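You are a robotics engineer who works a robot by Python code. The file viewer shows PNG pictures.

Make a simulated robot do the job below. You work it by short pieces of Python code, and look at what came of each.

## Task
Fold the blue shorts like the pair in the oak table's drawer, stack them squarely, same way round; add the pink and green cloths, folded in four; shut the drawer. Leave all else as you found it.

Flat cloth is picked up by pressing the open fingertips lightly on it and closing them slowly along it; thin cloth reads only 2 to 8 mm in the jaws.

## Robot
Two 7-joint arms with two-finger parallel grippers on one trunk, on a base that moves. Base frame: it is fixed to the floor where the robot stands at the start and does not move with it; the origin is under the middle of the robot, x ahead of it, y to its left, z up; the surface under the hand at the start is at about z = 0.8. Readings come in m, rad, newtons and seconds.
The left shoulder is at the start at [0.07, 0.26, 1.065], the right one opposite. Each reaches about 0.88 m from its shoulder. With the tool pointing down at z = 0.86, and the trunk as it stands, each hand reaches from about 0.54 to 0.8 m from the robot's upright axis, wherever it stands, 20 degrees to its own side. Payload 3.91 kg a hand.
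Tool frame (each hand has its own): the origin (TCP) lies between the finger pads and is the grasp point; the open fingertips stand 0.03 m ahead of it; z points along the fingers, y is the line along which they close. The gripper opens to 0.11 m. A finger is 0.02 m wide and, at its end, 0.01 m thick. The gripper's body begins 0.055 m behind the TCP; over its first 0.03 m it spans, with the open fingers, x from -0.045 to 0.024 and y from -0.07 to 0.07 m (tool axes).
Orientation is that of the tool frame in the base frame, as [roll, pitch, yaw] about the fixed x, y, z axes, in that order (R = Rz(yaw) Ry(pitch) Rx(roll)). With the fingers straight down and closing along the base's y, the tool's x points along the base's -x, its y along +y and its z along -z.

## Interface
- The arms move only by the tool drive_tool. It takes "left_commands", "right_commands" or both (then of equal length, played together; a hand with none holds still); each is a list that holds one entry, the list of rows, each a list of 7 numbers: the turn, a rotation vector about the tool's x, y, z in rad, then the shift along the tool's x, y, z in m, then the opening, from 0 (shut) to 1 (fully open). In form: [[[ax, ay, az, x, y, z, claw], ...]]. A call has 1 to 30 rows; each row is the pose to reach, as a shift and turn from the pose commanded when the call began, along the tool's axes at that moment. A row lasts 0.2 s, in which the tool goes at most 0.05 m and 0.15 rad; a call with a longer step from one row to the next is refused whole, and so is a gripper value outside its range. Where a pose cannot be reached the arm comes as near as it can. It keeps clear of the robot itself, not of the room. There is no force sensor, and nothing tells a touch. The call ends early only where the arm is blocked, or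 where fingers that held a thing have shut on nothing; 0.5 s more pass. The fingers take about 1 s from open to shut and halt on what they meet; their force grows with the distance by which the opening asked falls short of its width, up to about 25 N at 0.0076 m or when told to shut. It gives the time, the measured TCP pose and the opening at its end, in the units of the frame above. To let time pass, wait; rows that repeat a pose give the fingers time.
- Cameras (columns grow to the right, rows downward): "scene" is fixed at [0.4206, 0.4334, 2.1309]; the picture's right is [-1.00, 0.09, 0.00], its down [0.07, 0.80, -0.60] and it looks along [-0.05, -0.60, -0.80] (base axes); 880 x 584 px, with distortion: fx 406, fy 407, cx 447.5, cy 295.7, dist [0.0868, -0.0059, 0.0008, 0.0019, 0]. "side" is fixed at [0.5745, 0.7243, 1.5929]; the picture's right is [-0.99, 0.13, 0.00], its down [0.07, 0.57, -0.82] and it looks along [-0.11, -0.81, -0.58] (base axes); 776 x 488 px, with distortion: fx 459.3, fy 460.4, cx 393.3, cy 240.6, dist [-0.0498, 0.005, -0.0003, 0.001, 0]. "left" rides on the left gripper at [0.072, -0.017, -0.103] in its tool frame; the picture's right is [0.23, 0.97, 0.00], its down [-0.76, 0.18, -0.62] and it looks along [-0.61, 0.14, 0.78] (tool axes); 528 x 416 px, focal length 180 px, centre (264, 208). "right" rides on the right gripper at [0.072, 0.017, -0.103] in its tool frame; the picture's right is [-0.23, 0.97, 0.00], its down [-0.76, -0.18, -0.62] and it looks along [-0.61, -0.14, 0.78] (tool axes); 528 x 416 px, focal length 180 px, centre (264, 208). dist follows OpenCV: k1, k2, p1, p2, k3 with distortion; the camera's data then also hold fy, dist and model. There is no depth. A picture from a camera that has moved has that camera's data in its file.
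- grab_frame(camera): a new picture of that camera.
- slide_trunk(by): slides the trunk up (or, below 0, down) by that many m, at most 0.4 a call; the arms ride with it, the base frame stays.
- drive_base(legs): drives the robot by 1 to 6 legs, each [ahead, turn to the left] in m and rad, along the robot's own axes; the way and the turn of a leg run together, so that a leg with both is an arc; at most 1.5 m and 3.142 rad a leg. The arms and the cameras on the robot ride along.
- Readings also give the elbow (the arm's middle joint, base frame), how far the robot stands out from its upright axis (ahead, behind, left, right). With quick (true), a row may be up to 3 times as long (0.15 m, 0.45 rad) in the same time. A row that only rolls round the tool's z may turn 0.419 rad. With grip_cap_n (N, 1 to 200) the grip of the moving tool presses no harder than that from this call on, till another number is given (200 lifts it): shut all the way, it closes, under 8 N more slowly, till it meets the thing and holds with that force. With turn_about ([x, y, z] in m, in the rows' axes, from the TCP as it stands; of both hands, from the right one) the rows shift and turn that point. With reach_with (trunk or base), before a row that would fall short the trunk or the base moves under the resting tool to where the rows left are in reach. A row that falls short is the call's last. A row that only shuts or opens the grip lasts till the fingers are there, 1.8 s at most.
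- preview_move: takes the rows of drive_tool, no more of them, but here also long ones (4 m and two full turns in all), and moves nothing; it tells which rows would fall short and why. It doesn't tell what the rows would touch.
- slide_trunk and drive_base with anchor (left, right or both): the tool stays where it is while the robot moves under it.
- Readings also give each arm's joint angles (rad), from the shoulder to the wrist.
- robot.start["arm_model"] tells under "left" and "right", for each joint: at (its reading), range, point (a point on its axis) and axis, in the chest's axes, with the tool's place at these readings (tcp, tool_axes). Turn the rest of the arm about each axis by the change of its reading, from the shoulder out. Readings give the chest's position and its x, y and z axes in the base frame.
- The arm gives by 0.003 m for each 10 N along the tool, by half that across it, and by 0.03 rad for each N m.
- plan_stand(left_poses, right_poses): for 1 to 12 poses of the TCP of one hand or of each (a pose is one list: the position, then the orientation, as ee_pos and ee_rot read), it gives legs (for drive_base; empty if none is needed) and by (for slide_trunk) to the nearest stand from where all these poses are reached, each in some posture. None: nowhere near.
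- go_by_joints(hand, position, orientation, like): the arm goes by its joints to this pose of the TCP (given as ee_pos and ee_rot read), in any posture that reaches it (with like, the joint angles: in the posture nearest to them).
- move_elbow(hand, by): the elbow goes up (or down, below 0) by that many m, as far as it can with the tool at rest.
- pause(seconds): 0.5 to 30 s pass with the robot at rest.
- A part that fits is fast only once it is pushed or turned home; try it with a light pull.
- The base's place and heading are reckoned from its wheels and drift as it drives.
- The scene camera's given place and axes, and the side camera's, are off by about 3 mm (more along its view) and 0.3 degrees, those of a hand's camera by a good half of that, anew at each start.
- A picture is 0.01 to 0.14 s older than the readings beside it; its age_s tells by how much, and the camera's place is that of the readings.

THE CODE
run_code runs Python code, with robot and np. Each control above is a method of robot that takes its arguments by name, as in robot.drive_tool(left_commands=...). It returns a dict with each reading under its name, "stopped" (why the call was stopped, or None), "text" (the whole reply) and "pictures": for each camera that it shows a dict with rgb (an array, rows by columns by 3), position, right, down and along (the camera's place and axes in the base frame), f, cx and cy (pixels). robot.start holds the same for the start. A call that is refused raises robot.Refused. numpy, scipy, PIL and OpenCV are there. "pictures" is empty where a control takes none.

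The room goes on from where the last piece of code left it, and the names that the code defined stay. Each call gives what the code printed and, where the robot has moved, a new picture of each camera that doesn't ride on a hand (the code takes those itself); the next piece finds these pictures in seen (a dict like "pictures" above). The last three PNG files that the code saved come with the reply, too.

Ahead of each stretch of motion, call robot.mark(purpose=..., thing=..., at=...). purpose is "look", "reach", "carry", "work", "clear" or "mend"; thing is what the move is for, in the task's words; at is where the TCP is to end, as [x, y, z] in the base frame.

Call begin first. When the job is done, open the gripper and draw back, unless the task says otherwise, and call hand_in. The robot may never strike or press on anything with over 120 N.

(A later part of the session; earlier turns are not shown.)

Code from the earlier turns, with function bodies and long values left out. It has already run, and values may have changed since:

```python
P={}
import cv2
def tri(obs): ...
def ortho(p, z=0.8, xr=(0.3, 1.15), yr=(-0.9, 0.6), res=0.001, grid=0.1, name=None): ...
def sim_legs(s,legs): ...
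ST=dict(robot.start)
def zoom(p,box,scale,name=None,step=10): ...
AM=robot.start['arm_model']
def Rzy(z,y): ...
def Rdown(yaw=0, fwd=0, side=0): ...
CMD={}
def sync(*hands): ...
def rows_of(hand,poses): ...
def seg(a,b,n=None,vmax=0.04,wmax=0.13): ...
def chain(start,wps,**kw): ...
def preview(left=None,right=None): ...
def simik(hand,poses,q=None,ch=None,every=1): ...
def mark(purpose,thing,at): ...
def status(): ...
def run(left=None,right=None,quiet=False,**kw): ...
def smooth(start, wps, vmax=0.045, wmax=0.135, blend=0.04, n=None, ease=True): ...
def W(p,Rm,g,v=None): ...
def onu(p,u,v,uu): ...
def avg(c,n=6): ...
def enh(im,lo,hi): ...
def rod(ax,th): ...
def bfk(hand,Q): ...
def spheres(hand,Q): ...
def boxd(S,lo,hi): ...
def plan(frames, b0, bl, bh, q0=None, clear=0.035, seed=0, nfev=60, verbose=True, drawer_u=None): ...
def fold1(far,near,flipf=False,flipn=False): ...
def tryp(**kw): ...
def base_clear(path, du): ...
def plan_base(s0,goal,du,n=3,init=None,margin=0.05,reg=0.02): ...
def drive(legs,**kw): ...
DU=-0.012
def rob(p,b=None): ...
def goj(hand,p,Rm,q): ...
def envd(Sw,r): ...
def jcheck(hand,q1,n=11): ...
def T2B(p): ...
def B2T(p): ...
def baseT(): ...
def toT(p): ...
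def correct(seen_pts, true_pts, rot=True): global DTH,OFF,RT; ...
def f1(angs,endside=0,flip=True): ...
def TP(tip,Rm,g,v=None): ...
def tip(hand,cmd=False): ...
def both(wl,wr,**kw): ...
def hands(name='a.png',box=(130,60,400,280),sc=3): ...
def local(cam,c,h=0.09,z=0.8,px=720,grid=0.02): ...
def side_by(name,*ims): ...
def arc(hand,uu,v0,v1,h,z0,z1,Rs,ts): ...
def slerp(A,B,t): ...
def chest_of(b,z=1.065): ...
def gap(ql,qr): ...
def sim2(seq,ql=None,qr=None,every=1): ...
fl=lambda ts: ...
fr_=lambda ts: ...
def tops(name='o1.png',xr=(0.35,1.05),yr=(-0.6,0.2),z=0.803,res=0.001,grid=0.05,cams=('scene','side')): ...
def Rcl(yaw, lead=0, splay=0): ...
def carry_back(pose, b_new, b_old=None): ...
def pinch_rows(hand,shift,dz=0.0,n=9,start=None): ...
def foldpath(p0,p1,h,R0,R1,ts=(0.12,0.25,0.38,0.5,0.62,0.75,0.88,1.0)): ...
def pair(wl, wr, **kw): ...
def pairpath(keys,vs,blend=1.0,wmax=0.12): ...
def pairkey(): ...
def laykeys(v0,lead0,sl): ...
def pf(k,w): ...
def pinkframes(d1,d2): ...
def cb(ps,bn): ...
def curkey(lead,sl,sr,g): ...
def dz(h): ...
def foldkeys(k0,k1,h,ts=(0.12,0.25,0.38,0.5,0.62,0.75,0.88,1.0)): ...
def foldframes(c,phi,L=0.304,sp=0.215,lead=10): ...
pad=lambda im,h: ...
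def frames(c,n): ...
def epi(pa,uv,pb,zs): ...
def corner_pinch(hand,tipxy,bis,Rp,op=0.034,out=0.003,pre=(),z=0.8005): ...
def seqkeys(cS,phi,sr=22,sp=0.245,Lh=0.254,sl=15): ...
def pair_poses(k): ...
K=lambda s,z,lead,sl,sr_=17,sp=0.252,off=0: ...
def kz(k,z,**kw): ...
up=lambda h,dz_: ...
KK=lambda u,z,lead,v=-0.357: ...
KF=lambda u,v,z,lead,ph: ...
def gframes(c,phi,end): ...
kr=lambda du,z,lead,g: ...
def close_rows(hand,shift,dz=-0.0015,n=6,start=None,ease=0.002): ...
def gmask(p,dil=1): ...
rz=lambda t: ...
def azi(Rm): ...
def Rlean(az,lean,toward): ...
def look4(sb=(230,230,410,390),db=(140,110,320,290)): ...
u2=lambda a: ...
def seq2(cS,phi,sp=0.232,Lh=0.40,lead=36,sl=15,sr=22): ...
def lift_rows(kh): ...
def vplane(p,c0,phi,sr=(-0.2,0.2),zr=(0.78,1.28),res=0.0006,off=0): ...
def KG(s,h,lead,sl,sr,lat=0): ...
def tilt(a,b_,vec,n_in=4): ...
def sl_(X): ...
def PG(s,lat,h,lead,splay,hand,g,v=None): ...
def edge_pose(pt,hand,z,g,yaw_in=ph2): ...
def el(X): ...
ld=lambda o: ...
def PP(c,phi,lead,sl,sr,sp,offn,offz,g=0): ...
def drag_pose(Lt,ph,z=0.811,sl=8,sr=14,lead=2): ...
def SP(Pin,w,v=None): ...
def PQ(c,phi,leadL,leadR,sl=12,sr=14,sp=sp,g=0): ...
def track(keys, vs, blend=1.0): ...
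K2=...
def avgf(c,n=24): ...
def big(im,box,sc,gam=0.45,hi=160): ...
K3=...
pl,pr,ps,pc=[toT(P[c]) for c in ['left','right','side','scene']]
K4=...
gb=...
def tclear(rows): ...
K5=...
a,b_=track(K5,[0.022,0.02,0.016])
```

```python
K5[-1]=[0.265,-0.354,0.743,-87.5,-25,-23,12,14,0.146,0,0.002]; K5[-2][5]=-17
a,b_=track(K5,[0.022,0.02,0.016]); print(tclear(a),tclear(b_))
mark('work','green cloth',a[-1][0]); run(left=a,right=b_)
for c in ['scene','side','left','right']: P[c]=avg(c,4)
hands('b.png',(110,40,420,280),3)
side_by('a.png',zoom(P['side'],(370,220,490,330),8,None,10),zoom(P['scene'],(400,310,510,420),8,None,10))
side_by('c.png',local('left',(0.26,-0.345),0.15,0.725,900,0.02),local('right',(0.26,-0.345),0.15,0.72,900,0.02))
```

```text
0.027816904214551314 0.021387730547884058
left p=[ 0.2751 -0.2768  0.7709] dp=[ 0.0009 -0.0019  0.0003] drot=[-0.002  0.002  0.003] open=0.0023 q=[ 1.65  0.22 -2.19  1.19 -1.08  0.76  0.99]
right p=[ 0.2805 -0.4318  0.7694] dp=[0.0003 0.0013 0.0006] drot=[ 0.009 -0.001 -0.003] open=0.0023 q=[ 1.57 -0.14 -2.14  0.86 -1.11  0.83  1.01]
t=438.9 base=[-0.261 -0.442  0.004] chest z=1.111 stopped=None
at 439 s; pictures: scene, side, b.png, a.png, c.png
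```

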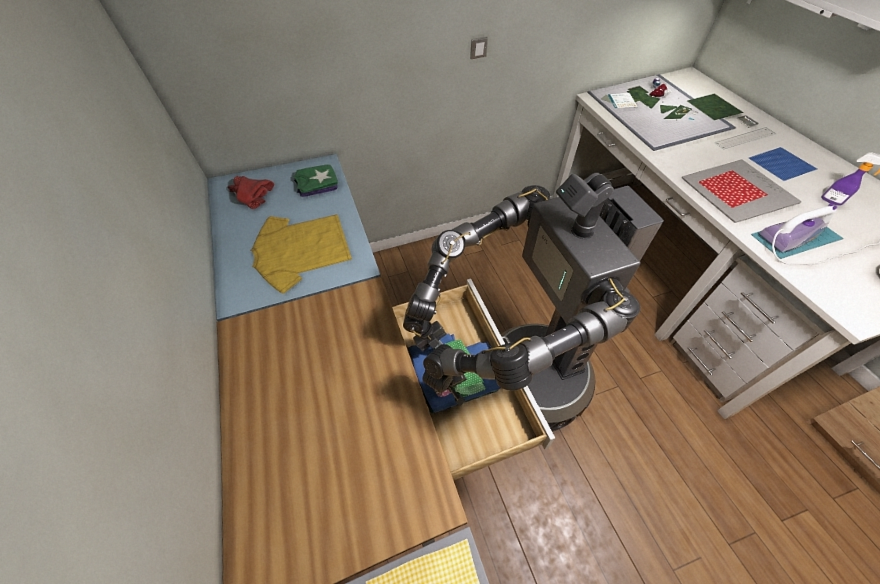

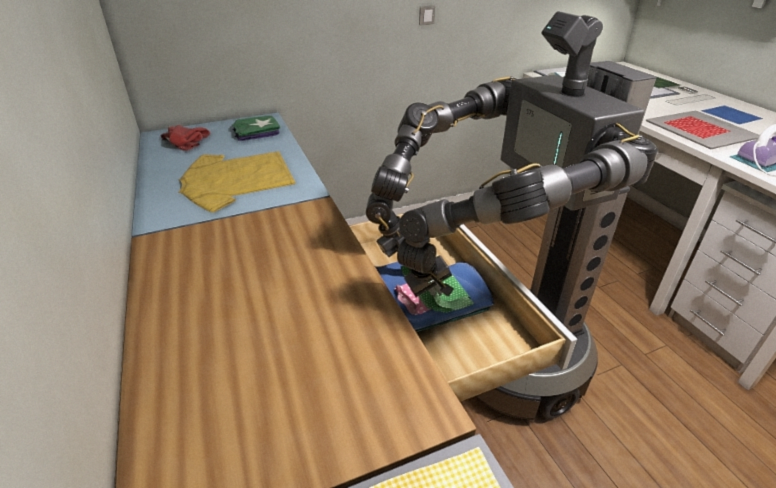

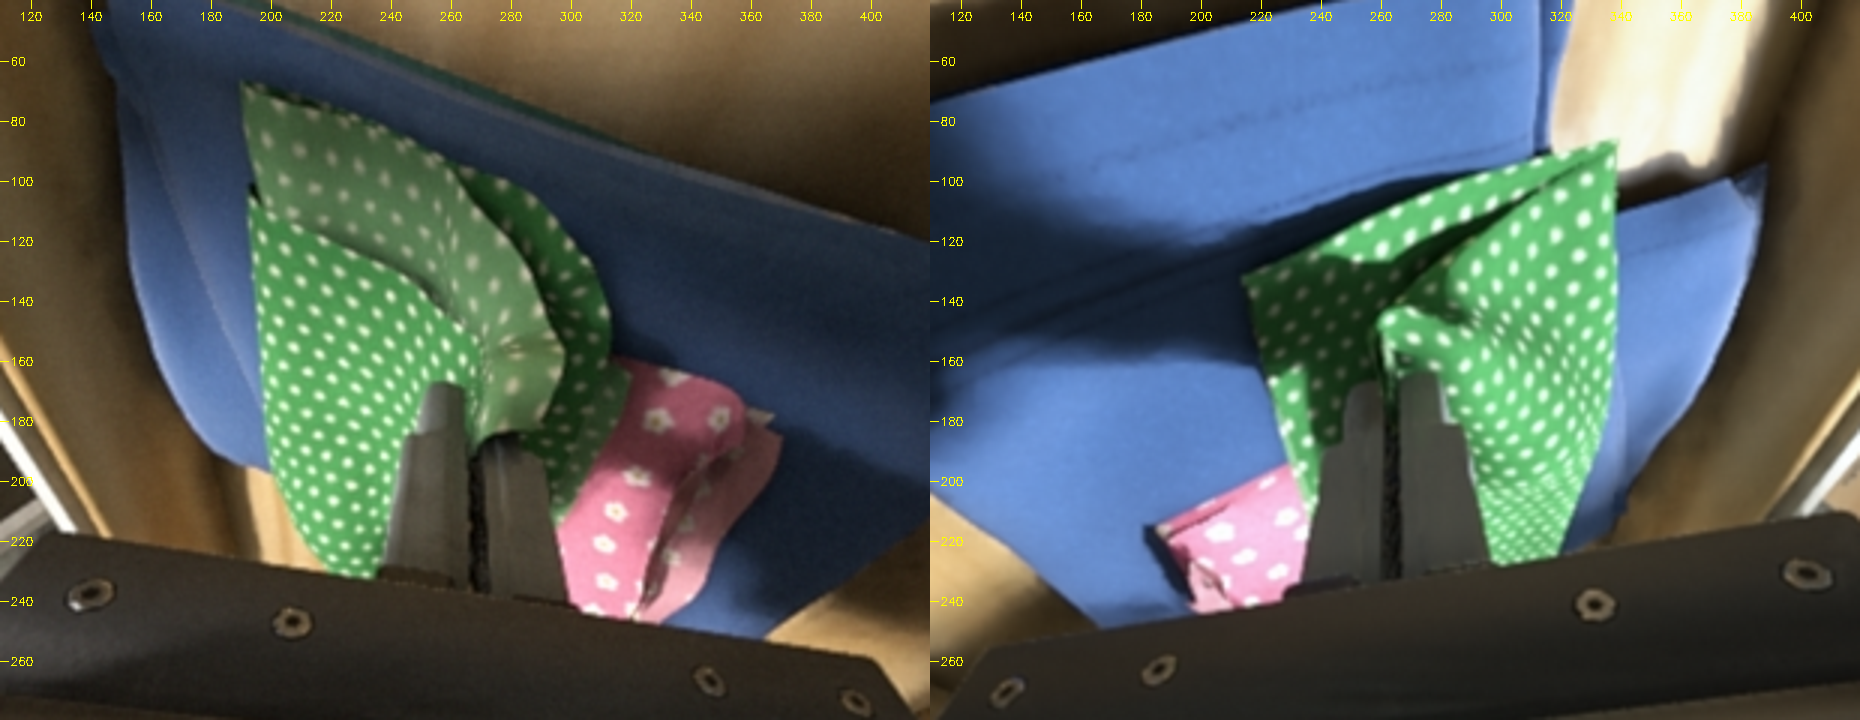

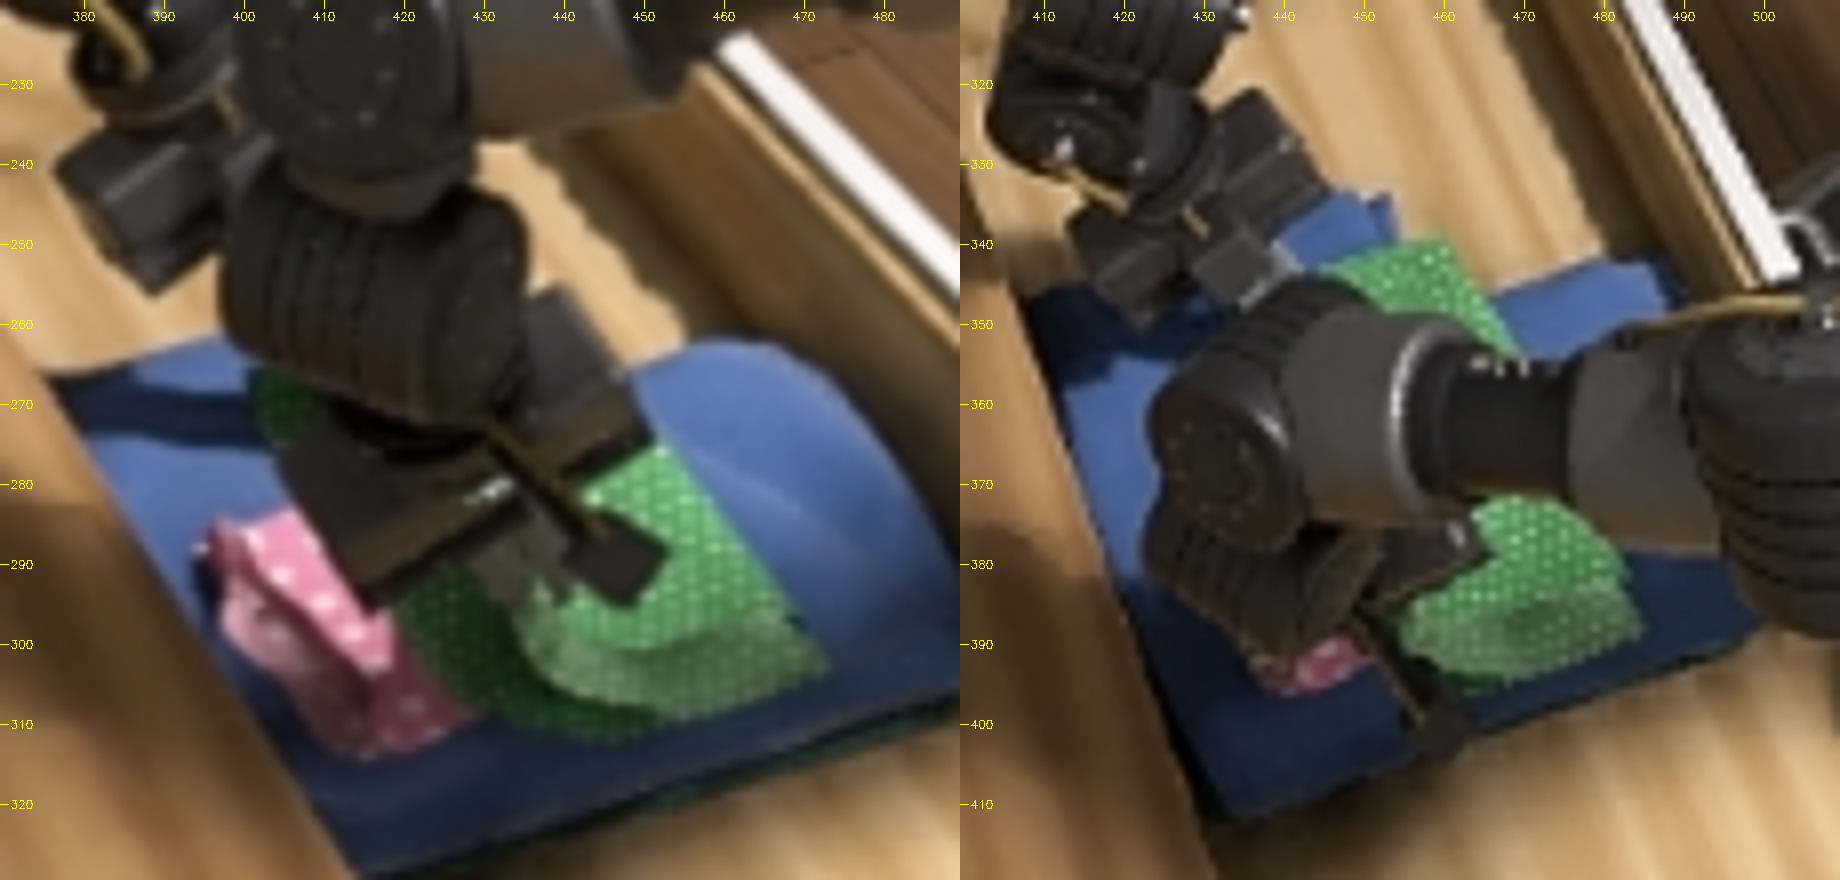

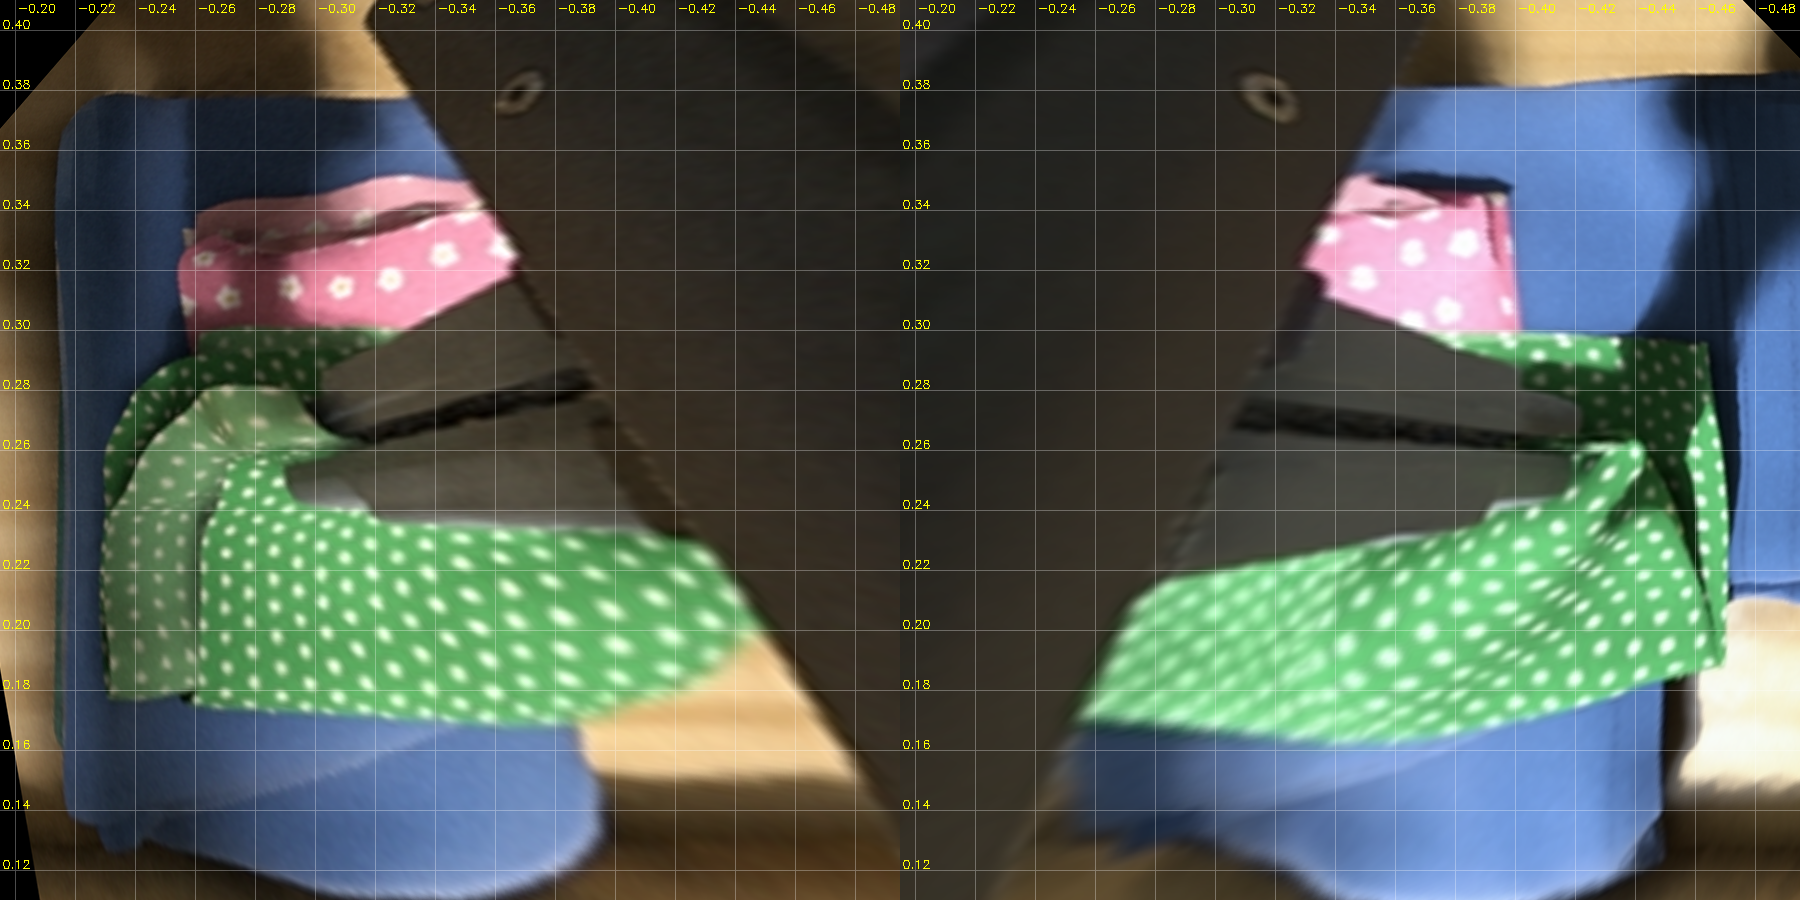

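```python
kA=[0.267,-0.354,0.741,-87.5,-25,-23,12,14,0.142,0.0,0.002]
A0,B0=PQ(kA[:3],*kA[3:10]); A0[0][2]+=0.001; B0[0][2]-=0.001
kB=list(kA); kB[9]=0.25
K6=[kB,[0.290,-0.354,0.745,-87.5,-17,-15,12,14,0.150,0.25,0.002],[0.308,-0.354,0.775,-87.5,-6,-5,12,14,0.158,0.25,0.0],[0.285,-0.354,0.87,-88,4,4,14,16,0.20,0.25,0]]
a,b_=track(K6,[0.012,0.018,0.035])
a=[A0,[A0[0],A0[1],0.25]]+a; b_=[B0,[B0[0],B0[1],0.25]]+b_
print(tclear(a),tclear(b_))
if tryp(left=a,right=b_):
    mark('clear','green cloth',a[-1][0]); run(left=a,right=b_)
for c in ['scene','side','left','right']: P[c]=avg(c,4)
hands('b.png',(110,20,420,260),3)
side_by('a.png',zoom(P['side'],(370,220,490,330),8,None,10),zoom(P['scene'],(400,310,510,420),8,None,10))
side_by('c.png',local('left',(0.26,-0.345),0.15,0.728,900,0.02),local('right',(0.26,-0.345),0.15,0.724,900,0.02))
```

```text
0.02149407781150269 0.013794466400681838
11 every row is in reach
left p=[ 0.2798 -0.247   0.8982] dp=[ 0.0007 -0.0001 -0.0008] drot=[ 0.001  0.    -0.002] open=0.0272 q=[ 1.92  0.57 -1.99  1.82 -1.02  0.23  1.32]
right p=[ 0.2873 -0.4627  0.8986] dp=[ 0.0006 -0.0005 -0.0002] drot=[-0.001 -0.002  0.001] open=0.0274 q=[ 1.8   0.22 -1.81  1.62 -1.08  0.2   1.43]
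t=442.0 base=[-0.261 -0.442  0.004] chest z=1.111 stopped=None
at 442 s; pictures: scene, side, b.png, a.png, c.png
```

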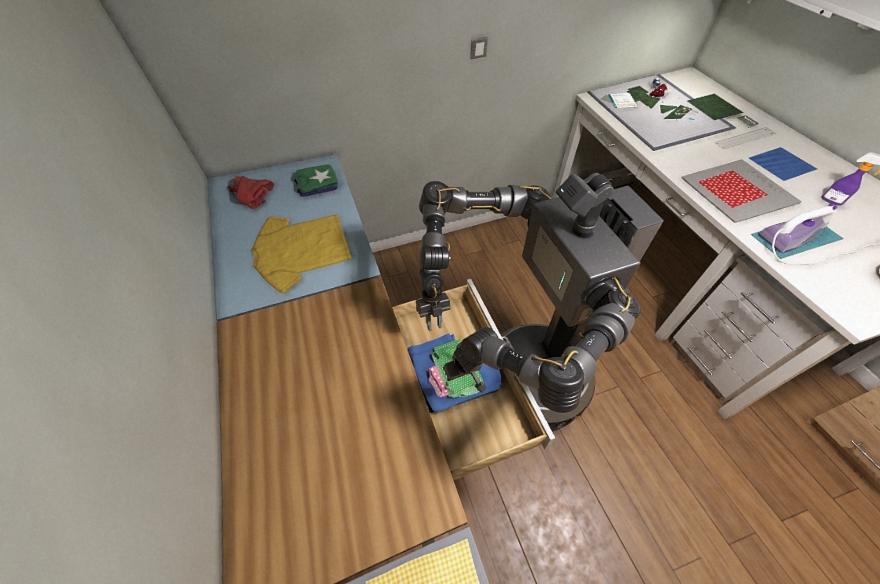

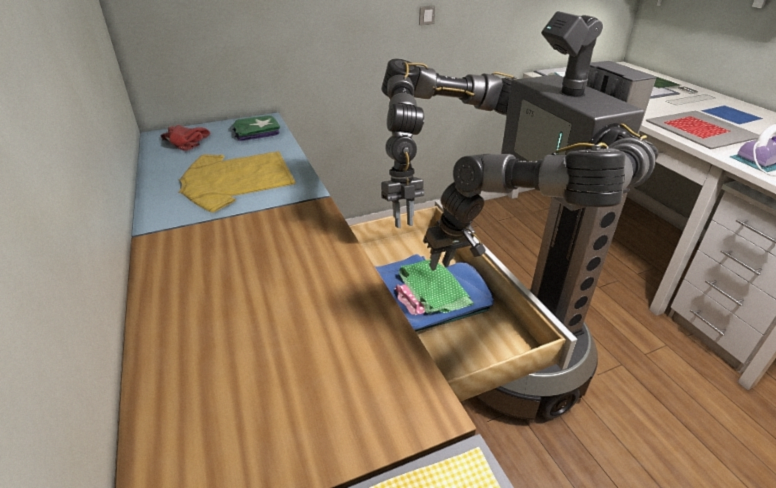

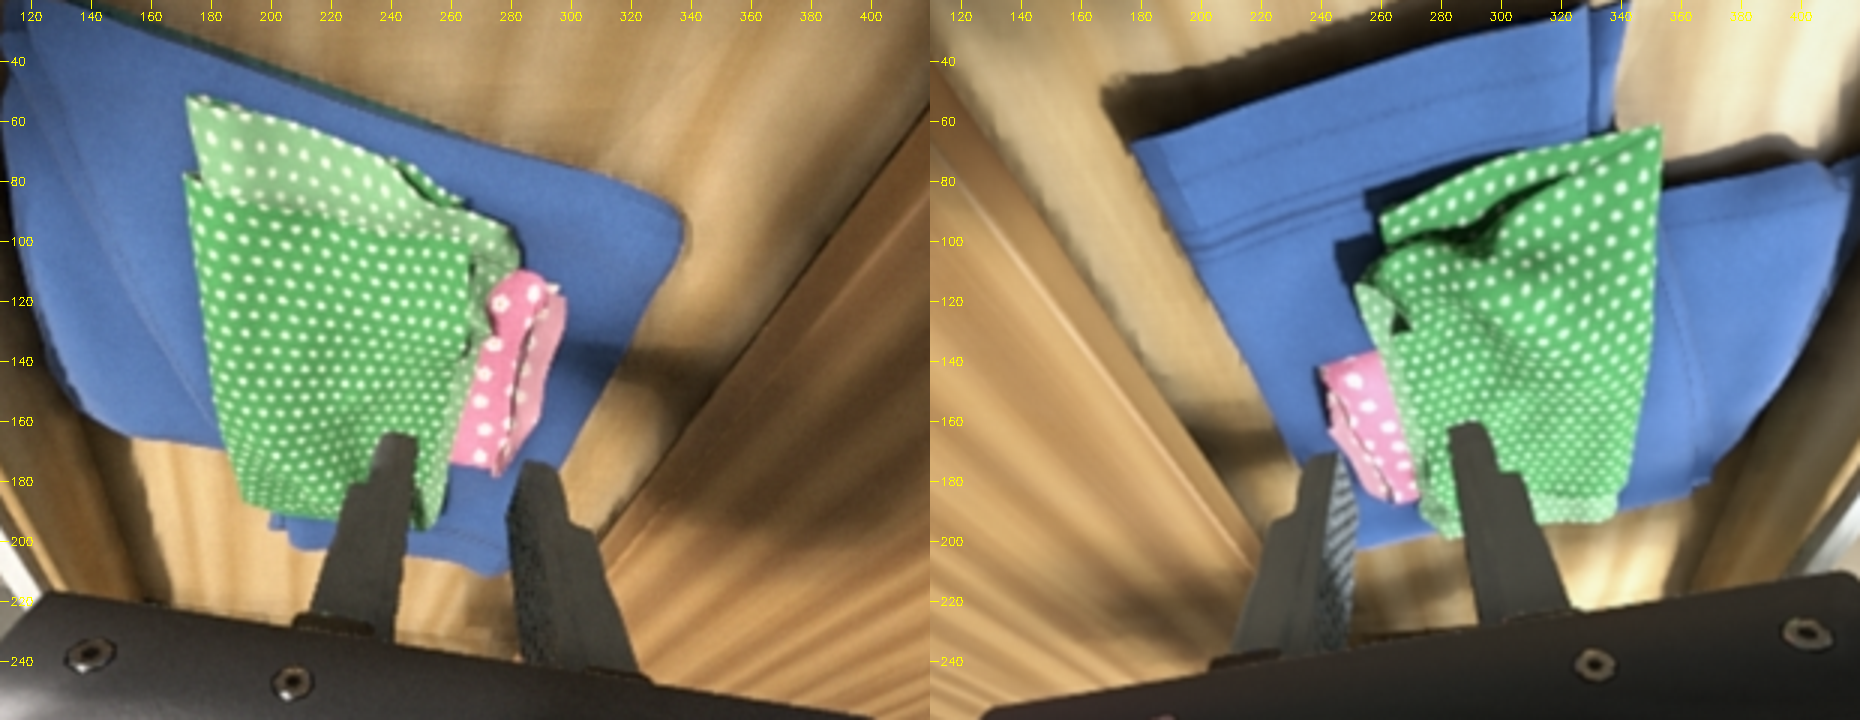

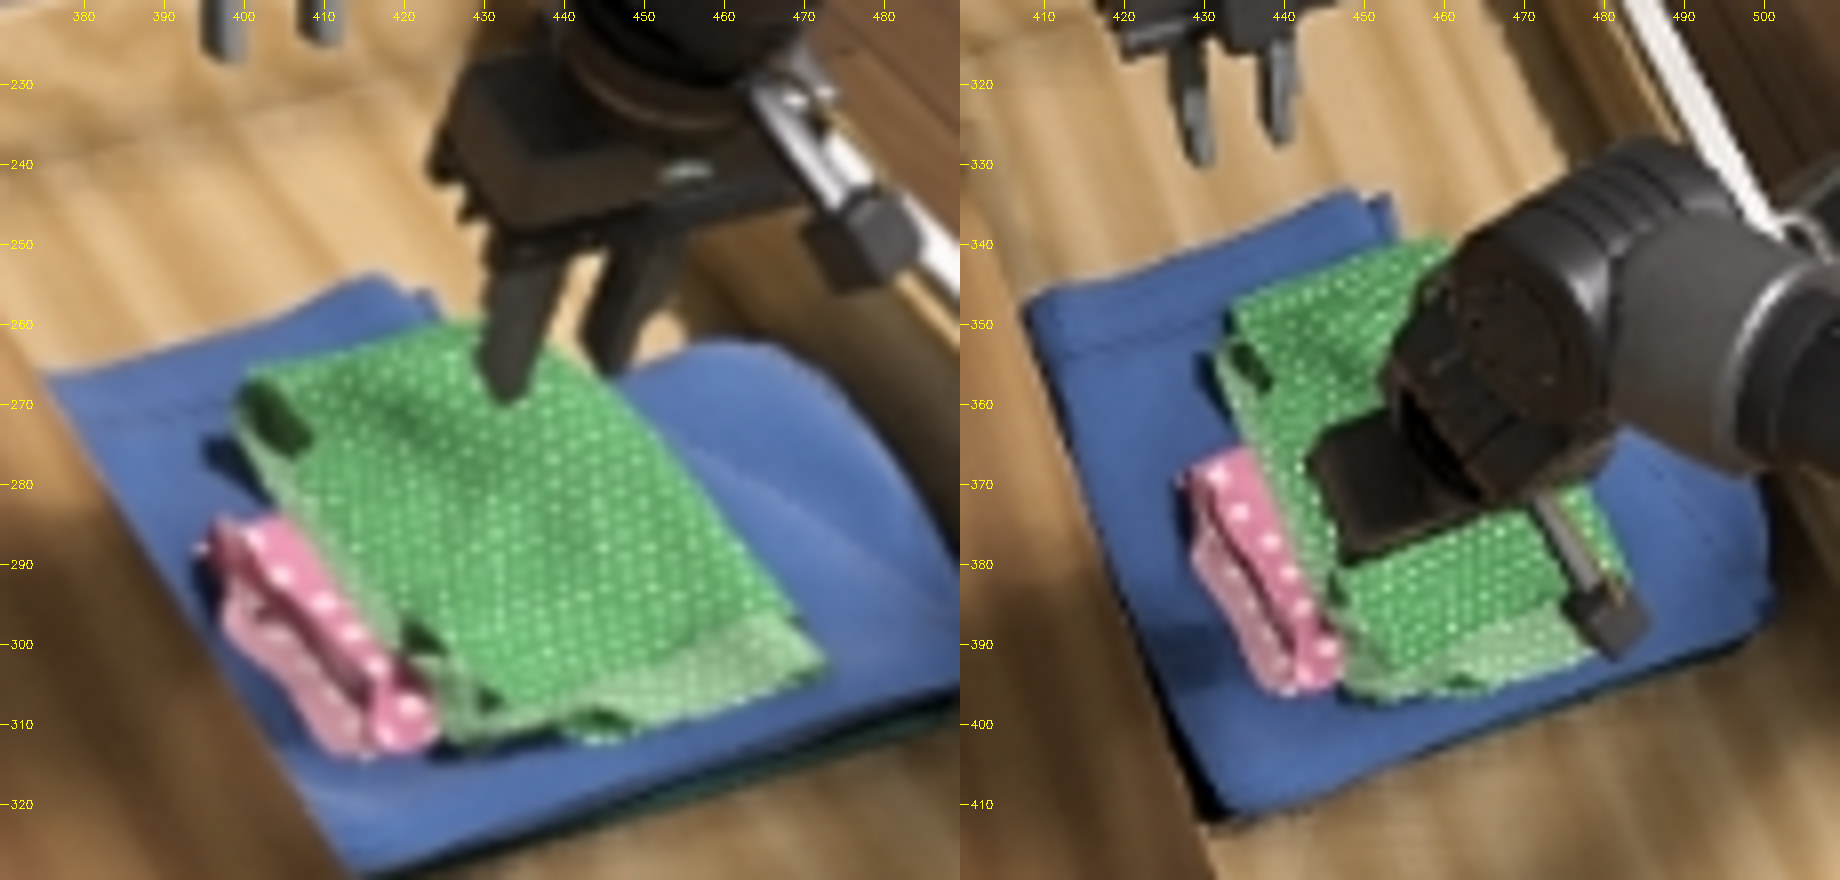

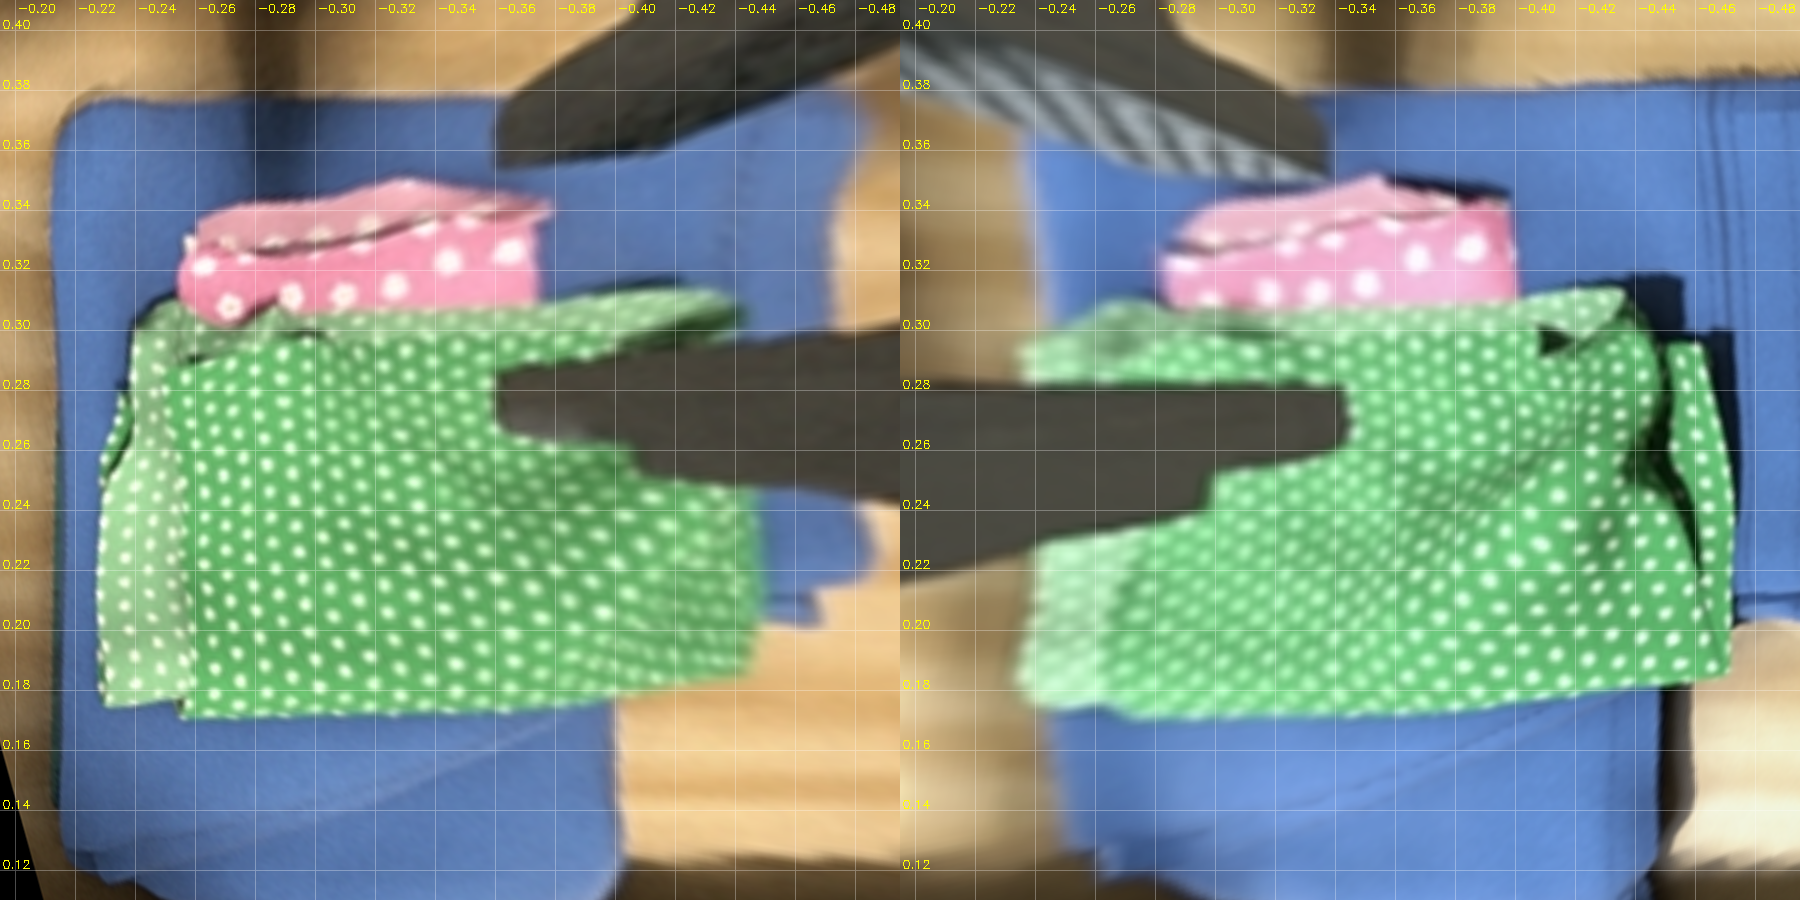

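```python
pl,pr,ps,pc=[toT(P[c]) for c in ['left','right','side','scene']]
side_by('a.png',zoom(P['left'],(215,150,285,215),12,None,5),zoom(P['right'],(240,80,310,145),12,None,5))
print('tip inner',tri([(pr,251.5,115),(ps,398.5,270),(pc,431,354)]))
print('top corner',tri([(pr,268,112),(ps,404,267.5),(pc,435.5,352.5)]))
print('near left outer',tri([(pl,171,78),(ps,467,296.5),(pr,338,184)]))
print('near right',tri([(pl,190,186),(pr,353.5,62),(pc,459.5,339.5)]))
print('far left top',tri([(pl,266,104),(ps,434.5,308),(pc,454,394)]))
# dense height check by matching the two hand cameras
zs=np.arange(0.70,0.78,0.002); xr=(0.16,0.33); yr=(-0.48,-0.22)
def gm(p,z): im=ortho(p,z=z,xr=xr,yr=yr,res=0.001,grid=0).astype(np.float32); g_=im.mean(2); return g_-cv2.GaussianBlur(g_,(0,0),5)
sc=[]
for z in zs:
    A,B=gm(ps,z),gm(pr,z); C=gm(pl,z); f=lambda X,Y:cv2.GaussianBlur(X*Y,(0,0),9)/np.sqrt(cv2.GaussianBlur(X*X,(0,0),9)*cv2.GaussianBlur(Y*Y,(0,0),9)+1e-6)
    sc.append(f(A,B)+f(B,C)+f(A,C))
Hm=zs[np.argmax(sc,0)]; print(np.round(Hm[25:155:18,20:255:22],3))
```

```text
tip inner (array([ 0.3128, -0.4359,  0.7255]), [array([-0. ,  0.1]), array([0.6, 0.2]), array([-0.5, -0.2])])
top corner (array([ 0.2925, -0.4365,  0.7269]), [array([-2.3,  0.3]), array([1.2, 0.6]), array([-0.1, -0.6])])
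near left outer (array([ 0.1748, -0.2598,  0.72  ]), [array([5.7, 2.5]), array([ 2. , -0.5]), array([ 0.3, -0.3])])
near right (array([ 0.179 , -0.4647,  0.7079]), [array([0.3, 0.2]), array([ 0.5, -0.3]), array([0.1, 0.1])])
far left top (array([ 0.287 , -0.254 ,  0.7219]), [array([-0.4, -2. ]), array([-0. , -0.3]), array([-0.4, -0.3])])
[[0.718 0.706 0.708 0.72  0.712 0.712 0.724 0.712 0.712 0.716 0.738]
 [0.726 0.72  0.722 0.718 0.712 0.722 0.724 0.774 0.722 0.758 0.742]
 [0.718 0.76  0.742 0.712 0.724 0.724 0.724 0.714 0.71  0.714 0.744]
 [0.72  0.728 0.71  0.714 0.724 0.726 0.726 0.716 0.726 0.744 0.702]
 [0.714 0.736 0.738 0.714 0.706 0.744 0.718 0.702 0.738 0.718 0.722]
 [0.716 0.738 0.738 0.768 0.712 0.718 0.726 0.704 0.704 0.716 0.71 ]
 [0.722 0.722 0.706 0.71  0.718 0.722 0.726 0.704 0.704 0.72  0.71 ]
 [0.722 0.7   0.702 0.704 0.718 0.72  0.72  0.72  0.726 0.75  0.748]]
at 442 s; pictures: a.png
```

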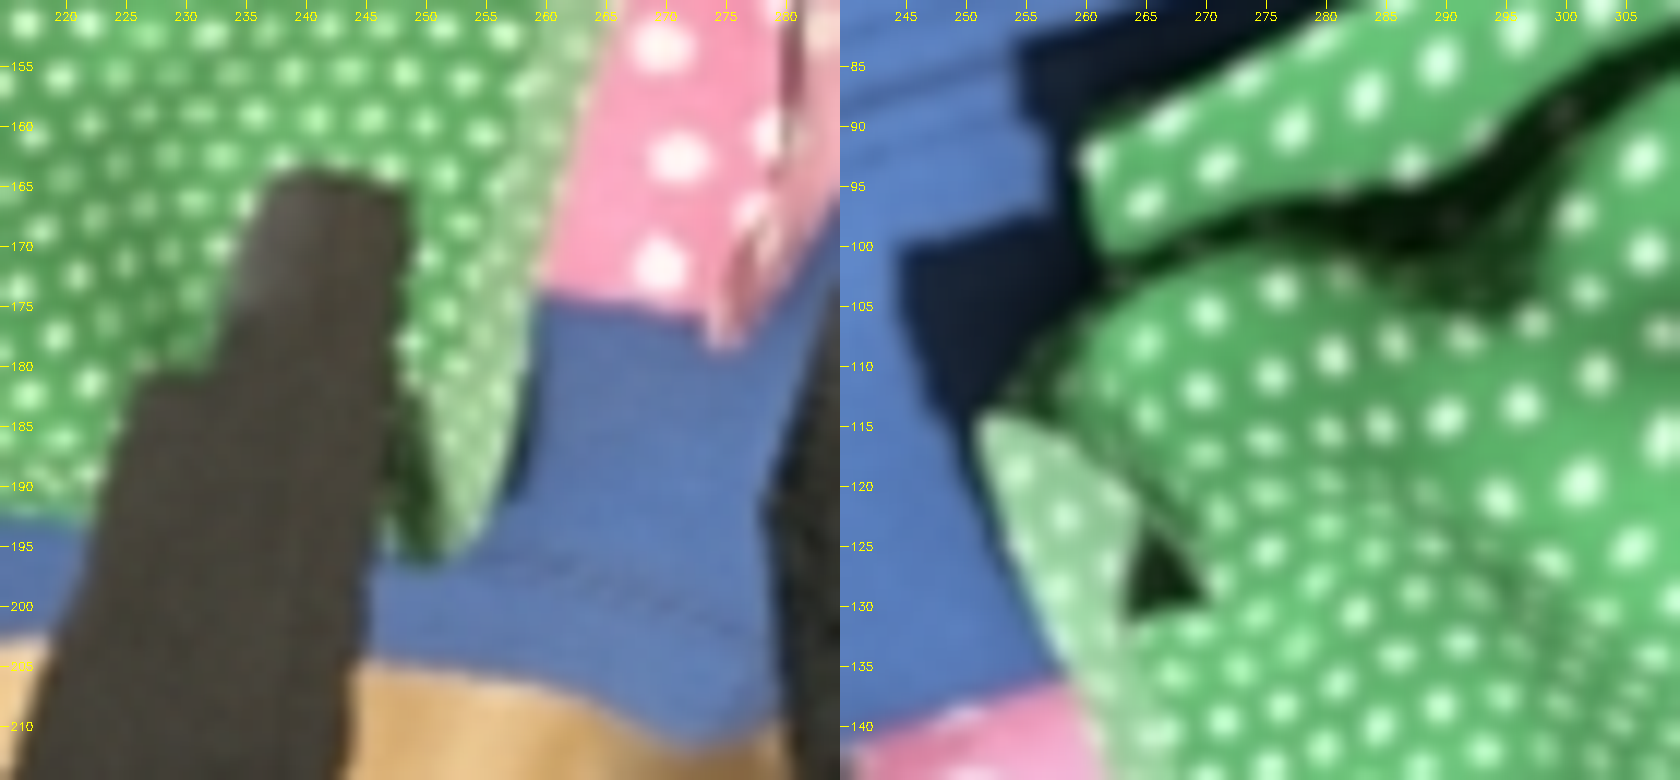

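```python
def hf(u,lead,spl=0,z=0.719):
    Rm=Rdown(-90,spl,lead); return (np.array([u,-0.333,z])+0.03*Rm[:,2],Rm,[3,1,3])
rest={'right':(np.array([0.12,-0.66,0.90]),Rdown(80,15,-10),[0.2,0.2,0.2])}
for lead in (80,65):
    frs=[dict(left=hf(-0.06,lead,0,0.735),**rest),dict(left=hf(-0.017,lead),**rest),dict(left=hf(0.2,lead),**rest),dict(left=hf(0.405,lead),**rest)]
    for b0 in ([-0.36,-0.442,0.004,1.111],[-0.40,-0.442,0.004,1.111]):
        b0=np.array(b0); print(lead); s,inf,Q=plan(frs,b0,b0-1e-3,b0+1e-3,drawer_u=None,q0={h:np.array(ST[h]['joints']) if False else np.array(AM[h]['at']) for h in ('left','right')})
```

```text
80
cost 4.986 base [-0.361 -0.441  0.005  1.112] arm gap [0.248 0.34  0.289 0.317]
  left 0 err 0.043 z [ 0.48 -0.14 -0.86] y [ 0.85 -0.15  0.5 ] q [ 1.61 -0.3  -2.47  2.41 -1.37 -0.98  2.65]
  left 1 err 0.007 z [ 0.81 -0.32 -0.49] y [ 0.49 -0.11  0.87] q [ 0.87  0.44 -1.83  2.37 -1.37 -1.91  1.38]
  left 2 err 0.000 z [ 0.98  0.01 -0.17] y [ 0.17 -0.    0.98] q [ 1.33  0.07 -2.42  1.7  -0.59 -1.74  1.43]
  left 3 err 0.000 z [ 0.98  0.02 -0.18] y [0.18 0.   0.98] q [ 1.27  0.02 -2.47  0.92  0.14 -1.01  0.78]
  right 0 err 0.000 z [ 0.19  0.21 -0.96] y [-0.97  0.21 -0.14] q [ 1.99  0.77 -1.9   2.2  -1.13  0.06  1.64]
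  right 1 err 0.000 z [ 0.19  0.21 -0.96] y [-0.97  0.21 -0.14] q [ 1.99  0.77 -1.9   2.2  -1.13  0.06  1.64]
  right 2 err 0.000 z [ 0.19  0.21 -0.96] y [-0.97  0.21 -0.14] q [ 1.99  0.77 -1.9   2.2  -1.13  0.06  1.64]
  right 3 err 0.000 z [ 0.19  0.21 -0.96] y [-0.97  0.21 -0.14] q [ 1.99  0.77 -1.9   2.2  -1.13  0.06  1.64]
80
cost 1.040 base [-0.401 -0.441  0.005  1.11 ] arm gap [0.348 0.342 0.286 0.319]
  left 0 err 0.009 z [ 0.82 -0.32 -0.48] y [ 0.47 -0.1   0.88] q [ 0.82  0.47 -1.74  2.41 -1.37 -1.91  1.29]
  left 1 err 0.007 z [ 0.86 -0.26 -0.43] y [ 0.43 -0.07  0.9 ] q [ 1.3   0.16 -2.47  2.25 -0.7  -1.91  1.46]
  left 2 err 0.000 z [ 0.98  0.04 -0.18] y [ 0.18 -0.    0.98] q [ 1.37  0.04 -2.46  1.59 -0.51 -1.61  1.41]
  left 3 err 0.000 z [ 0.98  0.01 -0.18] y [0.18 0.   0.98] q [ 1.21 -0.06 -2.46  0.62  0.1  -0.8   0.82]
  right 0 err 0.000 z [ 0.19  0.21 -0.96] y [-0.97  0.21 -0.14] q [ 1.95  0.73 -1.87  2.03 -1.15  0.1   1.52]
  right 1 err 0.000 z [ 0.19  0.21 -0.96] y [-0.97  0.21 -0.14] q [ 1.95  0.73 -1.87  2.03 -1.15  0.1   1.52]
  right 2 err 0.000 z [ 0.19  0.21 -0.96] y [-0.97  0.21 -0.14] q [ 1.95  0.73 -1.87  2.03 -1.15  0.1   1.52]
  right 3 err 0.000 z [ 0.19  0.21 -0.96] y [-0.97  0.21 -0.14] q [ 1.95  0.73 -1.87  2.03 -1.15  0.1   1.52]
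65
cost 2.627 base [-0.361 -0.441  0.005  1.112] arm gap [0.249 0.342 0.277 0.306]
  left 0 err 0.035 z [ 0.46 -0.11 -0.88] y [ 0.88 -0.08  0.47] q [ 1.6  -0.3  -2.47  2.41 -1.37 -0.94  2.73]
  left 1 err 0.003 z [ 0.81 -0.26 -0.52] y [ 0.53 -0.03  0.85] q [ 0.74  0.46 -1.69  2.35 -1.37 -1.91  1.34]
  left 2 err 0.000 z [ 0.91  0.01 -0.42] y [ 0.42 -0.    0.91] q [ 1.33  0.2  -2.19  1.79 -0.74 -1.5   1.33]
  left 3 err 0.002 z [ 0.91 -0.01 -0.41] y [ 0.41 -0.    0.91] q [ 1.41  0.02 -2.47  1.04 -0.19 -0.81  1.05]
  right 0 err 0.000 z [ 0.19  0.21 -0.96] y [-0.97  0.21 -0.15] q [ 2.01  0.76 -1.93  2.2  -1.1   0.06  1.65]
  right 1 err 0.000 z [ 0.19  0.21 -0.96] y [-0.97  0.21 -0.15] q [ 2.01  0.76 -1.93  2.2  -1.1   0.06  1.65]
  right 2 err 0.000 z [ 0.19  0.21 -0.96] y [-0.97  0.21 -0.15] q [ 2.01  0.76 -1.93  2.2  -1.1   0.06  1.65]
  right 3 err 0.000 z [ 0.19  0.21 -0.96] y [-0.97  0.21 -0.15] q [ 2.01  0.76 -1.93  2.2  -1.1   0.06  1.65]
65
cost 1.756 base [-0.401 -0.441  0.005  1.111] arm gap [0.263 0.341 0.293 0.303]
  left 0 err 0.016 z [ 0.51 -0.1  -0.85] y [ 0.85 -0.06  0.52] q [ 1.66 -0.3  -2.47  2.41 -1.37 -0.93  2.74]
  left 1 err 0.002 z [ 0.87 -0.18 -0.47] y [ 0.47 -0.01  0.88] q [ 1.27  0.17 -2.47  2.25 -0.47 -1.91  1.3 ]
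  left 2 err 0.000 z [ 0.91 -0.01 -0.42] y [ 0.42 -0.    0.91] q [ 1.43  0.17 -2.34  1.7  -0.41 -1.35  1.17]
  left 3 err 0.002 z [ 0.91 -0.02 -0.41] y [ 0.41 -0.    0.91] q [ 1.35 -0.04 -2.47  0.77 -0.16 -0.62  1.  ]
  right 0 err 0.000 z [ 0.19  0.21 -0.96] y [-0.97  0.21 -0.15] q [ 2.    0.72 -1.96  2.04 -1.08  0.11  1.54]
  right 1 err 0.000 z [ 0.19  0.21 -0.96] y [-0.97  0.21 -0.15] q [ 2.    0.72 -1.96  2.04 -1.08  0.11  1.54]
  right 2 err 0.000 z [ 0.19  0.21 -0.96] y [-0.97  0.21 -0.15] q [ 2.    0.72 -1.96  2.04 -1.08  0.11  1.54]
  right 3 err 0.000 z [ 0.19  0.21 -0.96] y [-0.97  0.21 -0.15] q [ 2.    0.72 -1.96  2.04 -1.08  0.11  1.54]
at 442 s; pictures: none, as the robot has not moved
```

```python
qn={'left':np.array([1.92,0.57,-1.99,1.82,-1.02,0.23,1.32]),'right':np.array([1.8,0.22,-1.81,1.62,-1.08,0.2,1.43])}
def hf2(u,Rm,z=0.719,w=(1.5,0.8,3)): return (np.array([u,-0.333,z])+0.03*Rm[:,2],Rm,list(w))
for nm,Rm in [('cam left',Rdown(-90,0,62)),('cam left skew',Rdown(-110,0,60)),('yaw0',Rdown(0,55,0))]:
    frs=[dict(left=hf2(-0.06,Rm,0.742),**rest),dict(left=hf2(-0.017,Rm),**rest),dict(left=hf2(0.2,Rm),**rest),dict(left=hf2(0.405,Rm),**rest)]
    print(nm); s,inf,Q=plan(frs,[-0.40,-0.442,0.004,1.08],[-0.5,-0.46,-0.15,0.98],[-0.3,-0.425,0.15,1.2],q0=qn,verbose=False)
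    print('cost',round(s.cost,3),s.x[:4].round(3))
    for i in range(4): print('  ',np.round(np.linalg.norm(inf['left'][0][i]-frs[i]['left'][0]),3),inf['left'][1][i][:,2].round(2),inf['left'][1][i][:,1].round(2),Q[i,0].round(2))
```

```text
cam left
cost 0.043 [-0.487 -0.46  -0.15   1.089]
   0.001 [ 0.86 -0.1  -0.51] [ 0.51 -0.    0.86] [ 1.05  0.62 -1.94  2.41 -0.62 -1.91  0.98]
   0.0 [ 0.88 -0.01 -0.47] [ 0.47 -0.    0.88] [ 1.18  0.53 -2.12  2.24 -0.43 -1.86  0.98]
   0.0 [ 0.88  0.01 -0.47] [ 0.47 -0.    0.88] [ 1.44  0.46 -2.23  1.66 -0.28 -1.18  0.9 ]
   0.003 [ 0.91 -0.04 -0.41] [0.41 0.   0.91] [ 1.27  0.13 -2.27  0.47 -0.08 -0.37  0.78]
cam left skew
cost 0.084 [-0.419 -0.425  0.1    1.076]
   0.001 [ 0.73 -0.48 -0.49] [ 0.47 -0.17  0.87] [ 0.29  0.59 -1.38  2.41  0.7  -1.   -1.33]
   0.0 [ 0.82 -0.2  -0.53] [ 0.5  -0.18  0.85] [ 1.39  0.14 -2.37  2.26 -0.21 -1.68  0.79]
   0.0 [ 0.82 -0.28 -0.5 ] [ 0.47 -0.17  0.86] [ 1.54  0.18 -2.41  1.67  0.08 -0.9   0.58]
   0.003 [ 0.87 -0.23 -0.44] [ 0.41 -0.16  0.9 ] [ 1.29 -0.13 -2.33  0.48 -0.   -0.21  0.6 ]
yaw0
cost 0.025 [-0.462 -0.46  -0.15   1.119]
   0.0 [ 0.79 -0.02 -0.62] [ 0.02  1.   -0.01] [ 1.06  0.57 -2.08  2.38 -0.25 -1.91  2.33]
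   0.0 [ 0.81 -0.   -0.58] [ 0.  1. -0.] [ 1.12  0.54 -2.12  2.23 -0.31 -1.8   2.44]
   0.0 [ 0.82 -0.   -0.57] [ 0.  1. -0.] [ 1.33  0.52 -2.07  1.67 -0.37 -1.14  2.41]
   0.001 [ 0.85 -0.   -0.53] [ 0.  1. -0.] [ 1.25  0.15 -2.11  0.54 -0.21 -0.39  2.25]
at 442 s; pictures: none, as the robot has not moved
```

```python
for leg in ([-0.16,-0.12],[-0.19,-0.15],[-0.21,-0.15]):
    gJ=sim_legs(baseT(),np.array([leg]))[-1]
    frs=[dict(left=hf2(-0.055,Rdown(-90,3,50),0.755),**rest),dict(left=hf2(-0.022,Rdown(-90,3,55),0.726),**rest),dict(left=hf2(0.2,Rdown(-90,3,60),0.725),**rest),dict(left=hf2(0.403,Rdown(-90,3,66),0.723),**rest)]
    b0=np.r_[gJ,1.09]; s,inf,Q=plan(frs,b0,b0-[1e-3,1e-3,1e-3,0.1],b0+[1e-3,1e-3,1e-3,0.03],q0=qn,verbose=False)
    print(leg,'cost',round(s.cost,3),s.x[:4].round(3))
    for i in range(4): print('  ',np.round(np.linalg.norm(inf['left'][0][i]-frs[i]['left'][0]),3),inf['left'][1][i][:,2].round(2),inf['left'][1][i][:,1].round(2),Q[i,0].round(2))
```

```text
[-0.16, -0.12] cost 0.214 [-0.422 -0.432 -0.115  1.12 ]
   0.003 [ 0.47  0.05 -0.88] [0.88 0.02 0.47] [ 1.71 -0.3  -2.45  2.41 -1.33 -0.7   2.9 ]
   0.0 [ 0.82 -0.11 -0.56] [0.57 0.04 0.82] [ 1.13  0.4  -2.23  2.29 -0.39 -1.88  1.08]
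   0.0 [ 0.87 -0.03 -0.5 ] [0.5  0.05 0.87] [ 1.39  0.37 -2.23  1.75 -0.33 -1.3   1.03]
   0.001 [ 0.93 -0.03 -0.38] [0.38 0.05 0.92] [ 1.32  0.13 -2.39  0.84 -0.08 -0.7   0.95]
[-0.19, -0.15] cost 0.165 [-0.451 -0.428 -0.145  1.11 ]
   0.002 [ 0.52  0.01 -0.85] [0.85 0.02 0.52] [ 1.73 -0.24 -2.47  2.41 -1.37 -0.75  2.9 ]
   0.0 [ 0.82 -0.12 -0.56] [0.57 0.04 0.82] [ 1.17  0.46 -2.18  2.28 -0.4  -1.81  1.06]
   0.0 [ 0.87 -0.03 -0.5 ] [0.5  0.05 0.87] [ 1.4   0.41 -2.2   1.7  -0.35 -1.23  1.01]
   0.001 [ 0.93 -0.03 -0.38] [0.38 0.05 0.92] [ 1.3   0.12 -2.34  0.69 -0.08 -0.6   0.91]
[-0.21, -0.15] cost 0.131 [-0.471 -0.426 -0.145  1.091]
   0.002 [ 0.57  0.02 -0.82] [0.82 0.02 0.57] [ 1.78 -0.24 -2.47  2.41 -1.37 -0.74  2.9 ]
   0.0 [ 0.82 -0.14 -0.55] [0.56 0.05 0.83] [ 1.23  0.5  -2.15  2.3  -0.38 -1.75  1.01]
   0.0 [ 0.87 -0.03 -0.5 ] [0.5  0.05 0.87] [ 1.41  0.43 -2.13  1.68 -0.38 -1.18  0.96]
   0.001 [ 0.93 -0.03 -0.38] [0.38 0.05 0.92] [ 1.29  0.1  -2.27  0.58 -0.09 -0.51  0.84]
at 442 s; pictures: none, as the robot has not moved
```

```python
leg=[-0.21,-0.15]; gJ=sim_legs(baseT(),np.array([leg]))[-1]; bnow=baseT()
fw=lambda pose:carry_back(pose,bnow,gJ)   # present pose -> pose after the drive
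def hpath(startL,bar,dend=0.412):
    R1=Rdown(-90,5,54); R2=Rdown(-90,3,60); R3=Rdown(-90,3,67); bar=np.array(bar)
    ap=smooth(startL,[TP(bar+[0.0,0.005,0.125],Rdown(-92,8,30),0.32),TP(bar-0.045*R1[:,2]+[0,0,0.004],Rdown(-90,5,52),0.33,0.03),TP(bar+0.015*R1[:,2],R1,0.33,0.018)],blend=0.03)
    st=[ap[-1][0],R1,0.0]
    ps_=smooth(st,[TP(bar+[0.2,0,0]+0.015*R2[:,2],R2,0,0.03),TP(bar+[dend-0.03,0,0]+0.015*R3[:,2],R3,0,0.03),TP(bar+[dend+0.01,0,0]+0.015*R3[:,2],R3,0,0.01)],blend=0.03)
    return ap,st,ps_
ap,st,ps_=hpath(fw(CMD['left']),[DU,-0.333,0.719])
rr=smooth(fw(CMD['right']),[TP([0.02,-0.70,0.90],Rdown(80,14,-8),0.25)],n=len(ap),blend=0.04)
print(len(ap),len(ps_),tclear(ps_))
al=[carry_back(x,gJ) for x in ap+ps_[1::2]+[ps_[-1]]]; ar=[carry_back(x,gJ) for x in rr]; ar+=[ar[-1]]*(len(al)-len(ar))
tryp(left=al,right=ar)
```

```text
13 18 0.026154238515810016
23 left hand would fall short: row 5, 6, 7, 8, 9, 10, 11, 12, 13, 14, 15 (row 5: joint 3, 4 at its end (1 is at the shoulder); short by 0.005 m and 0.017 rad; another posture of the arm reaches the last pose; with reach_with the robot looks for a place from which the rows are in reach)
at 442 s; pictures: scene, side
```

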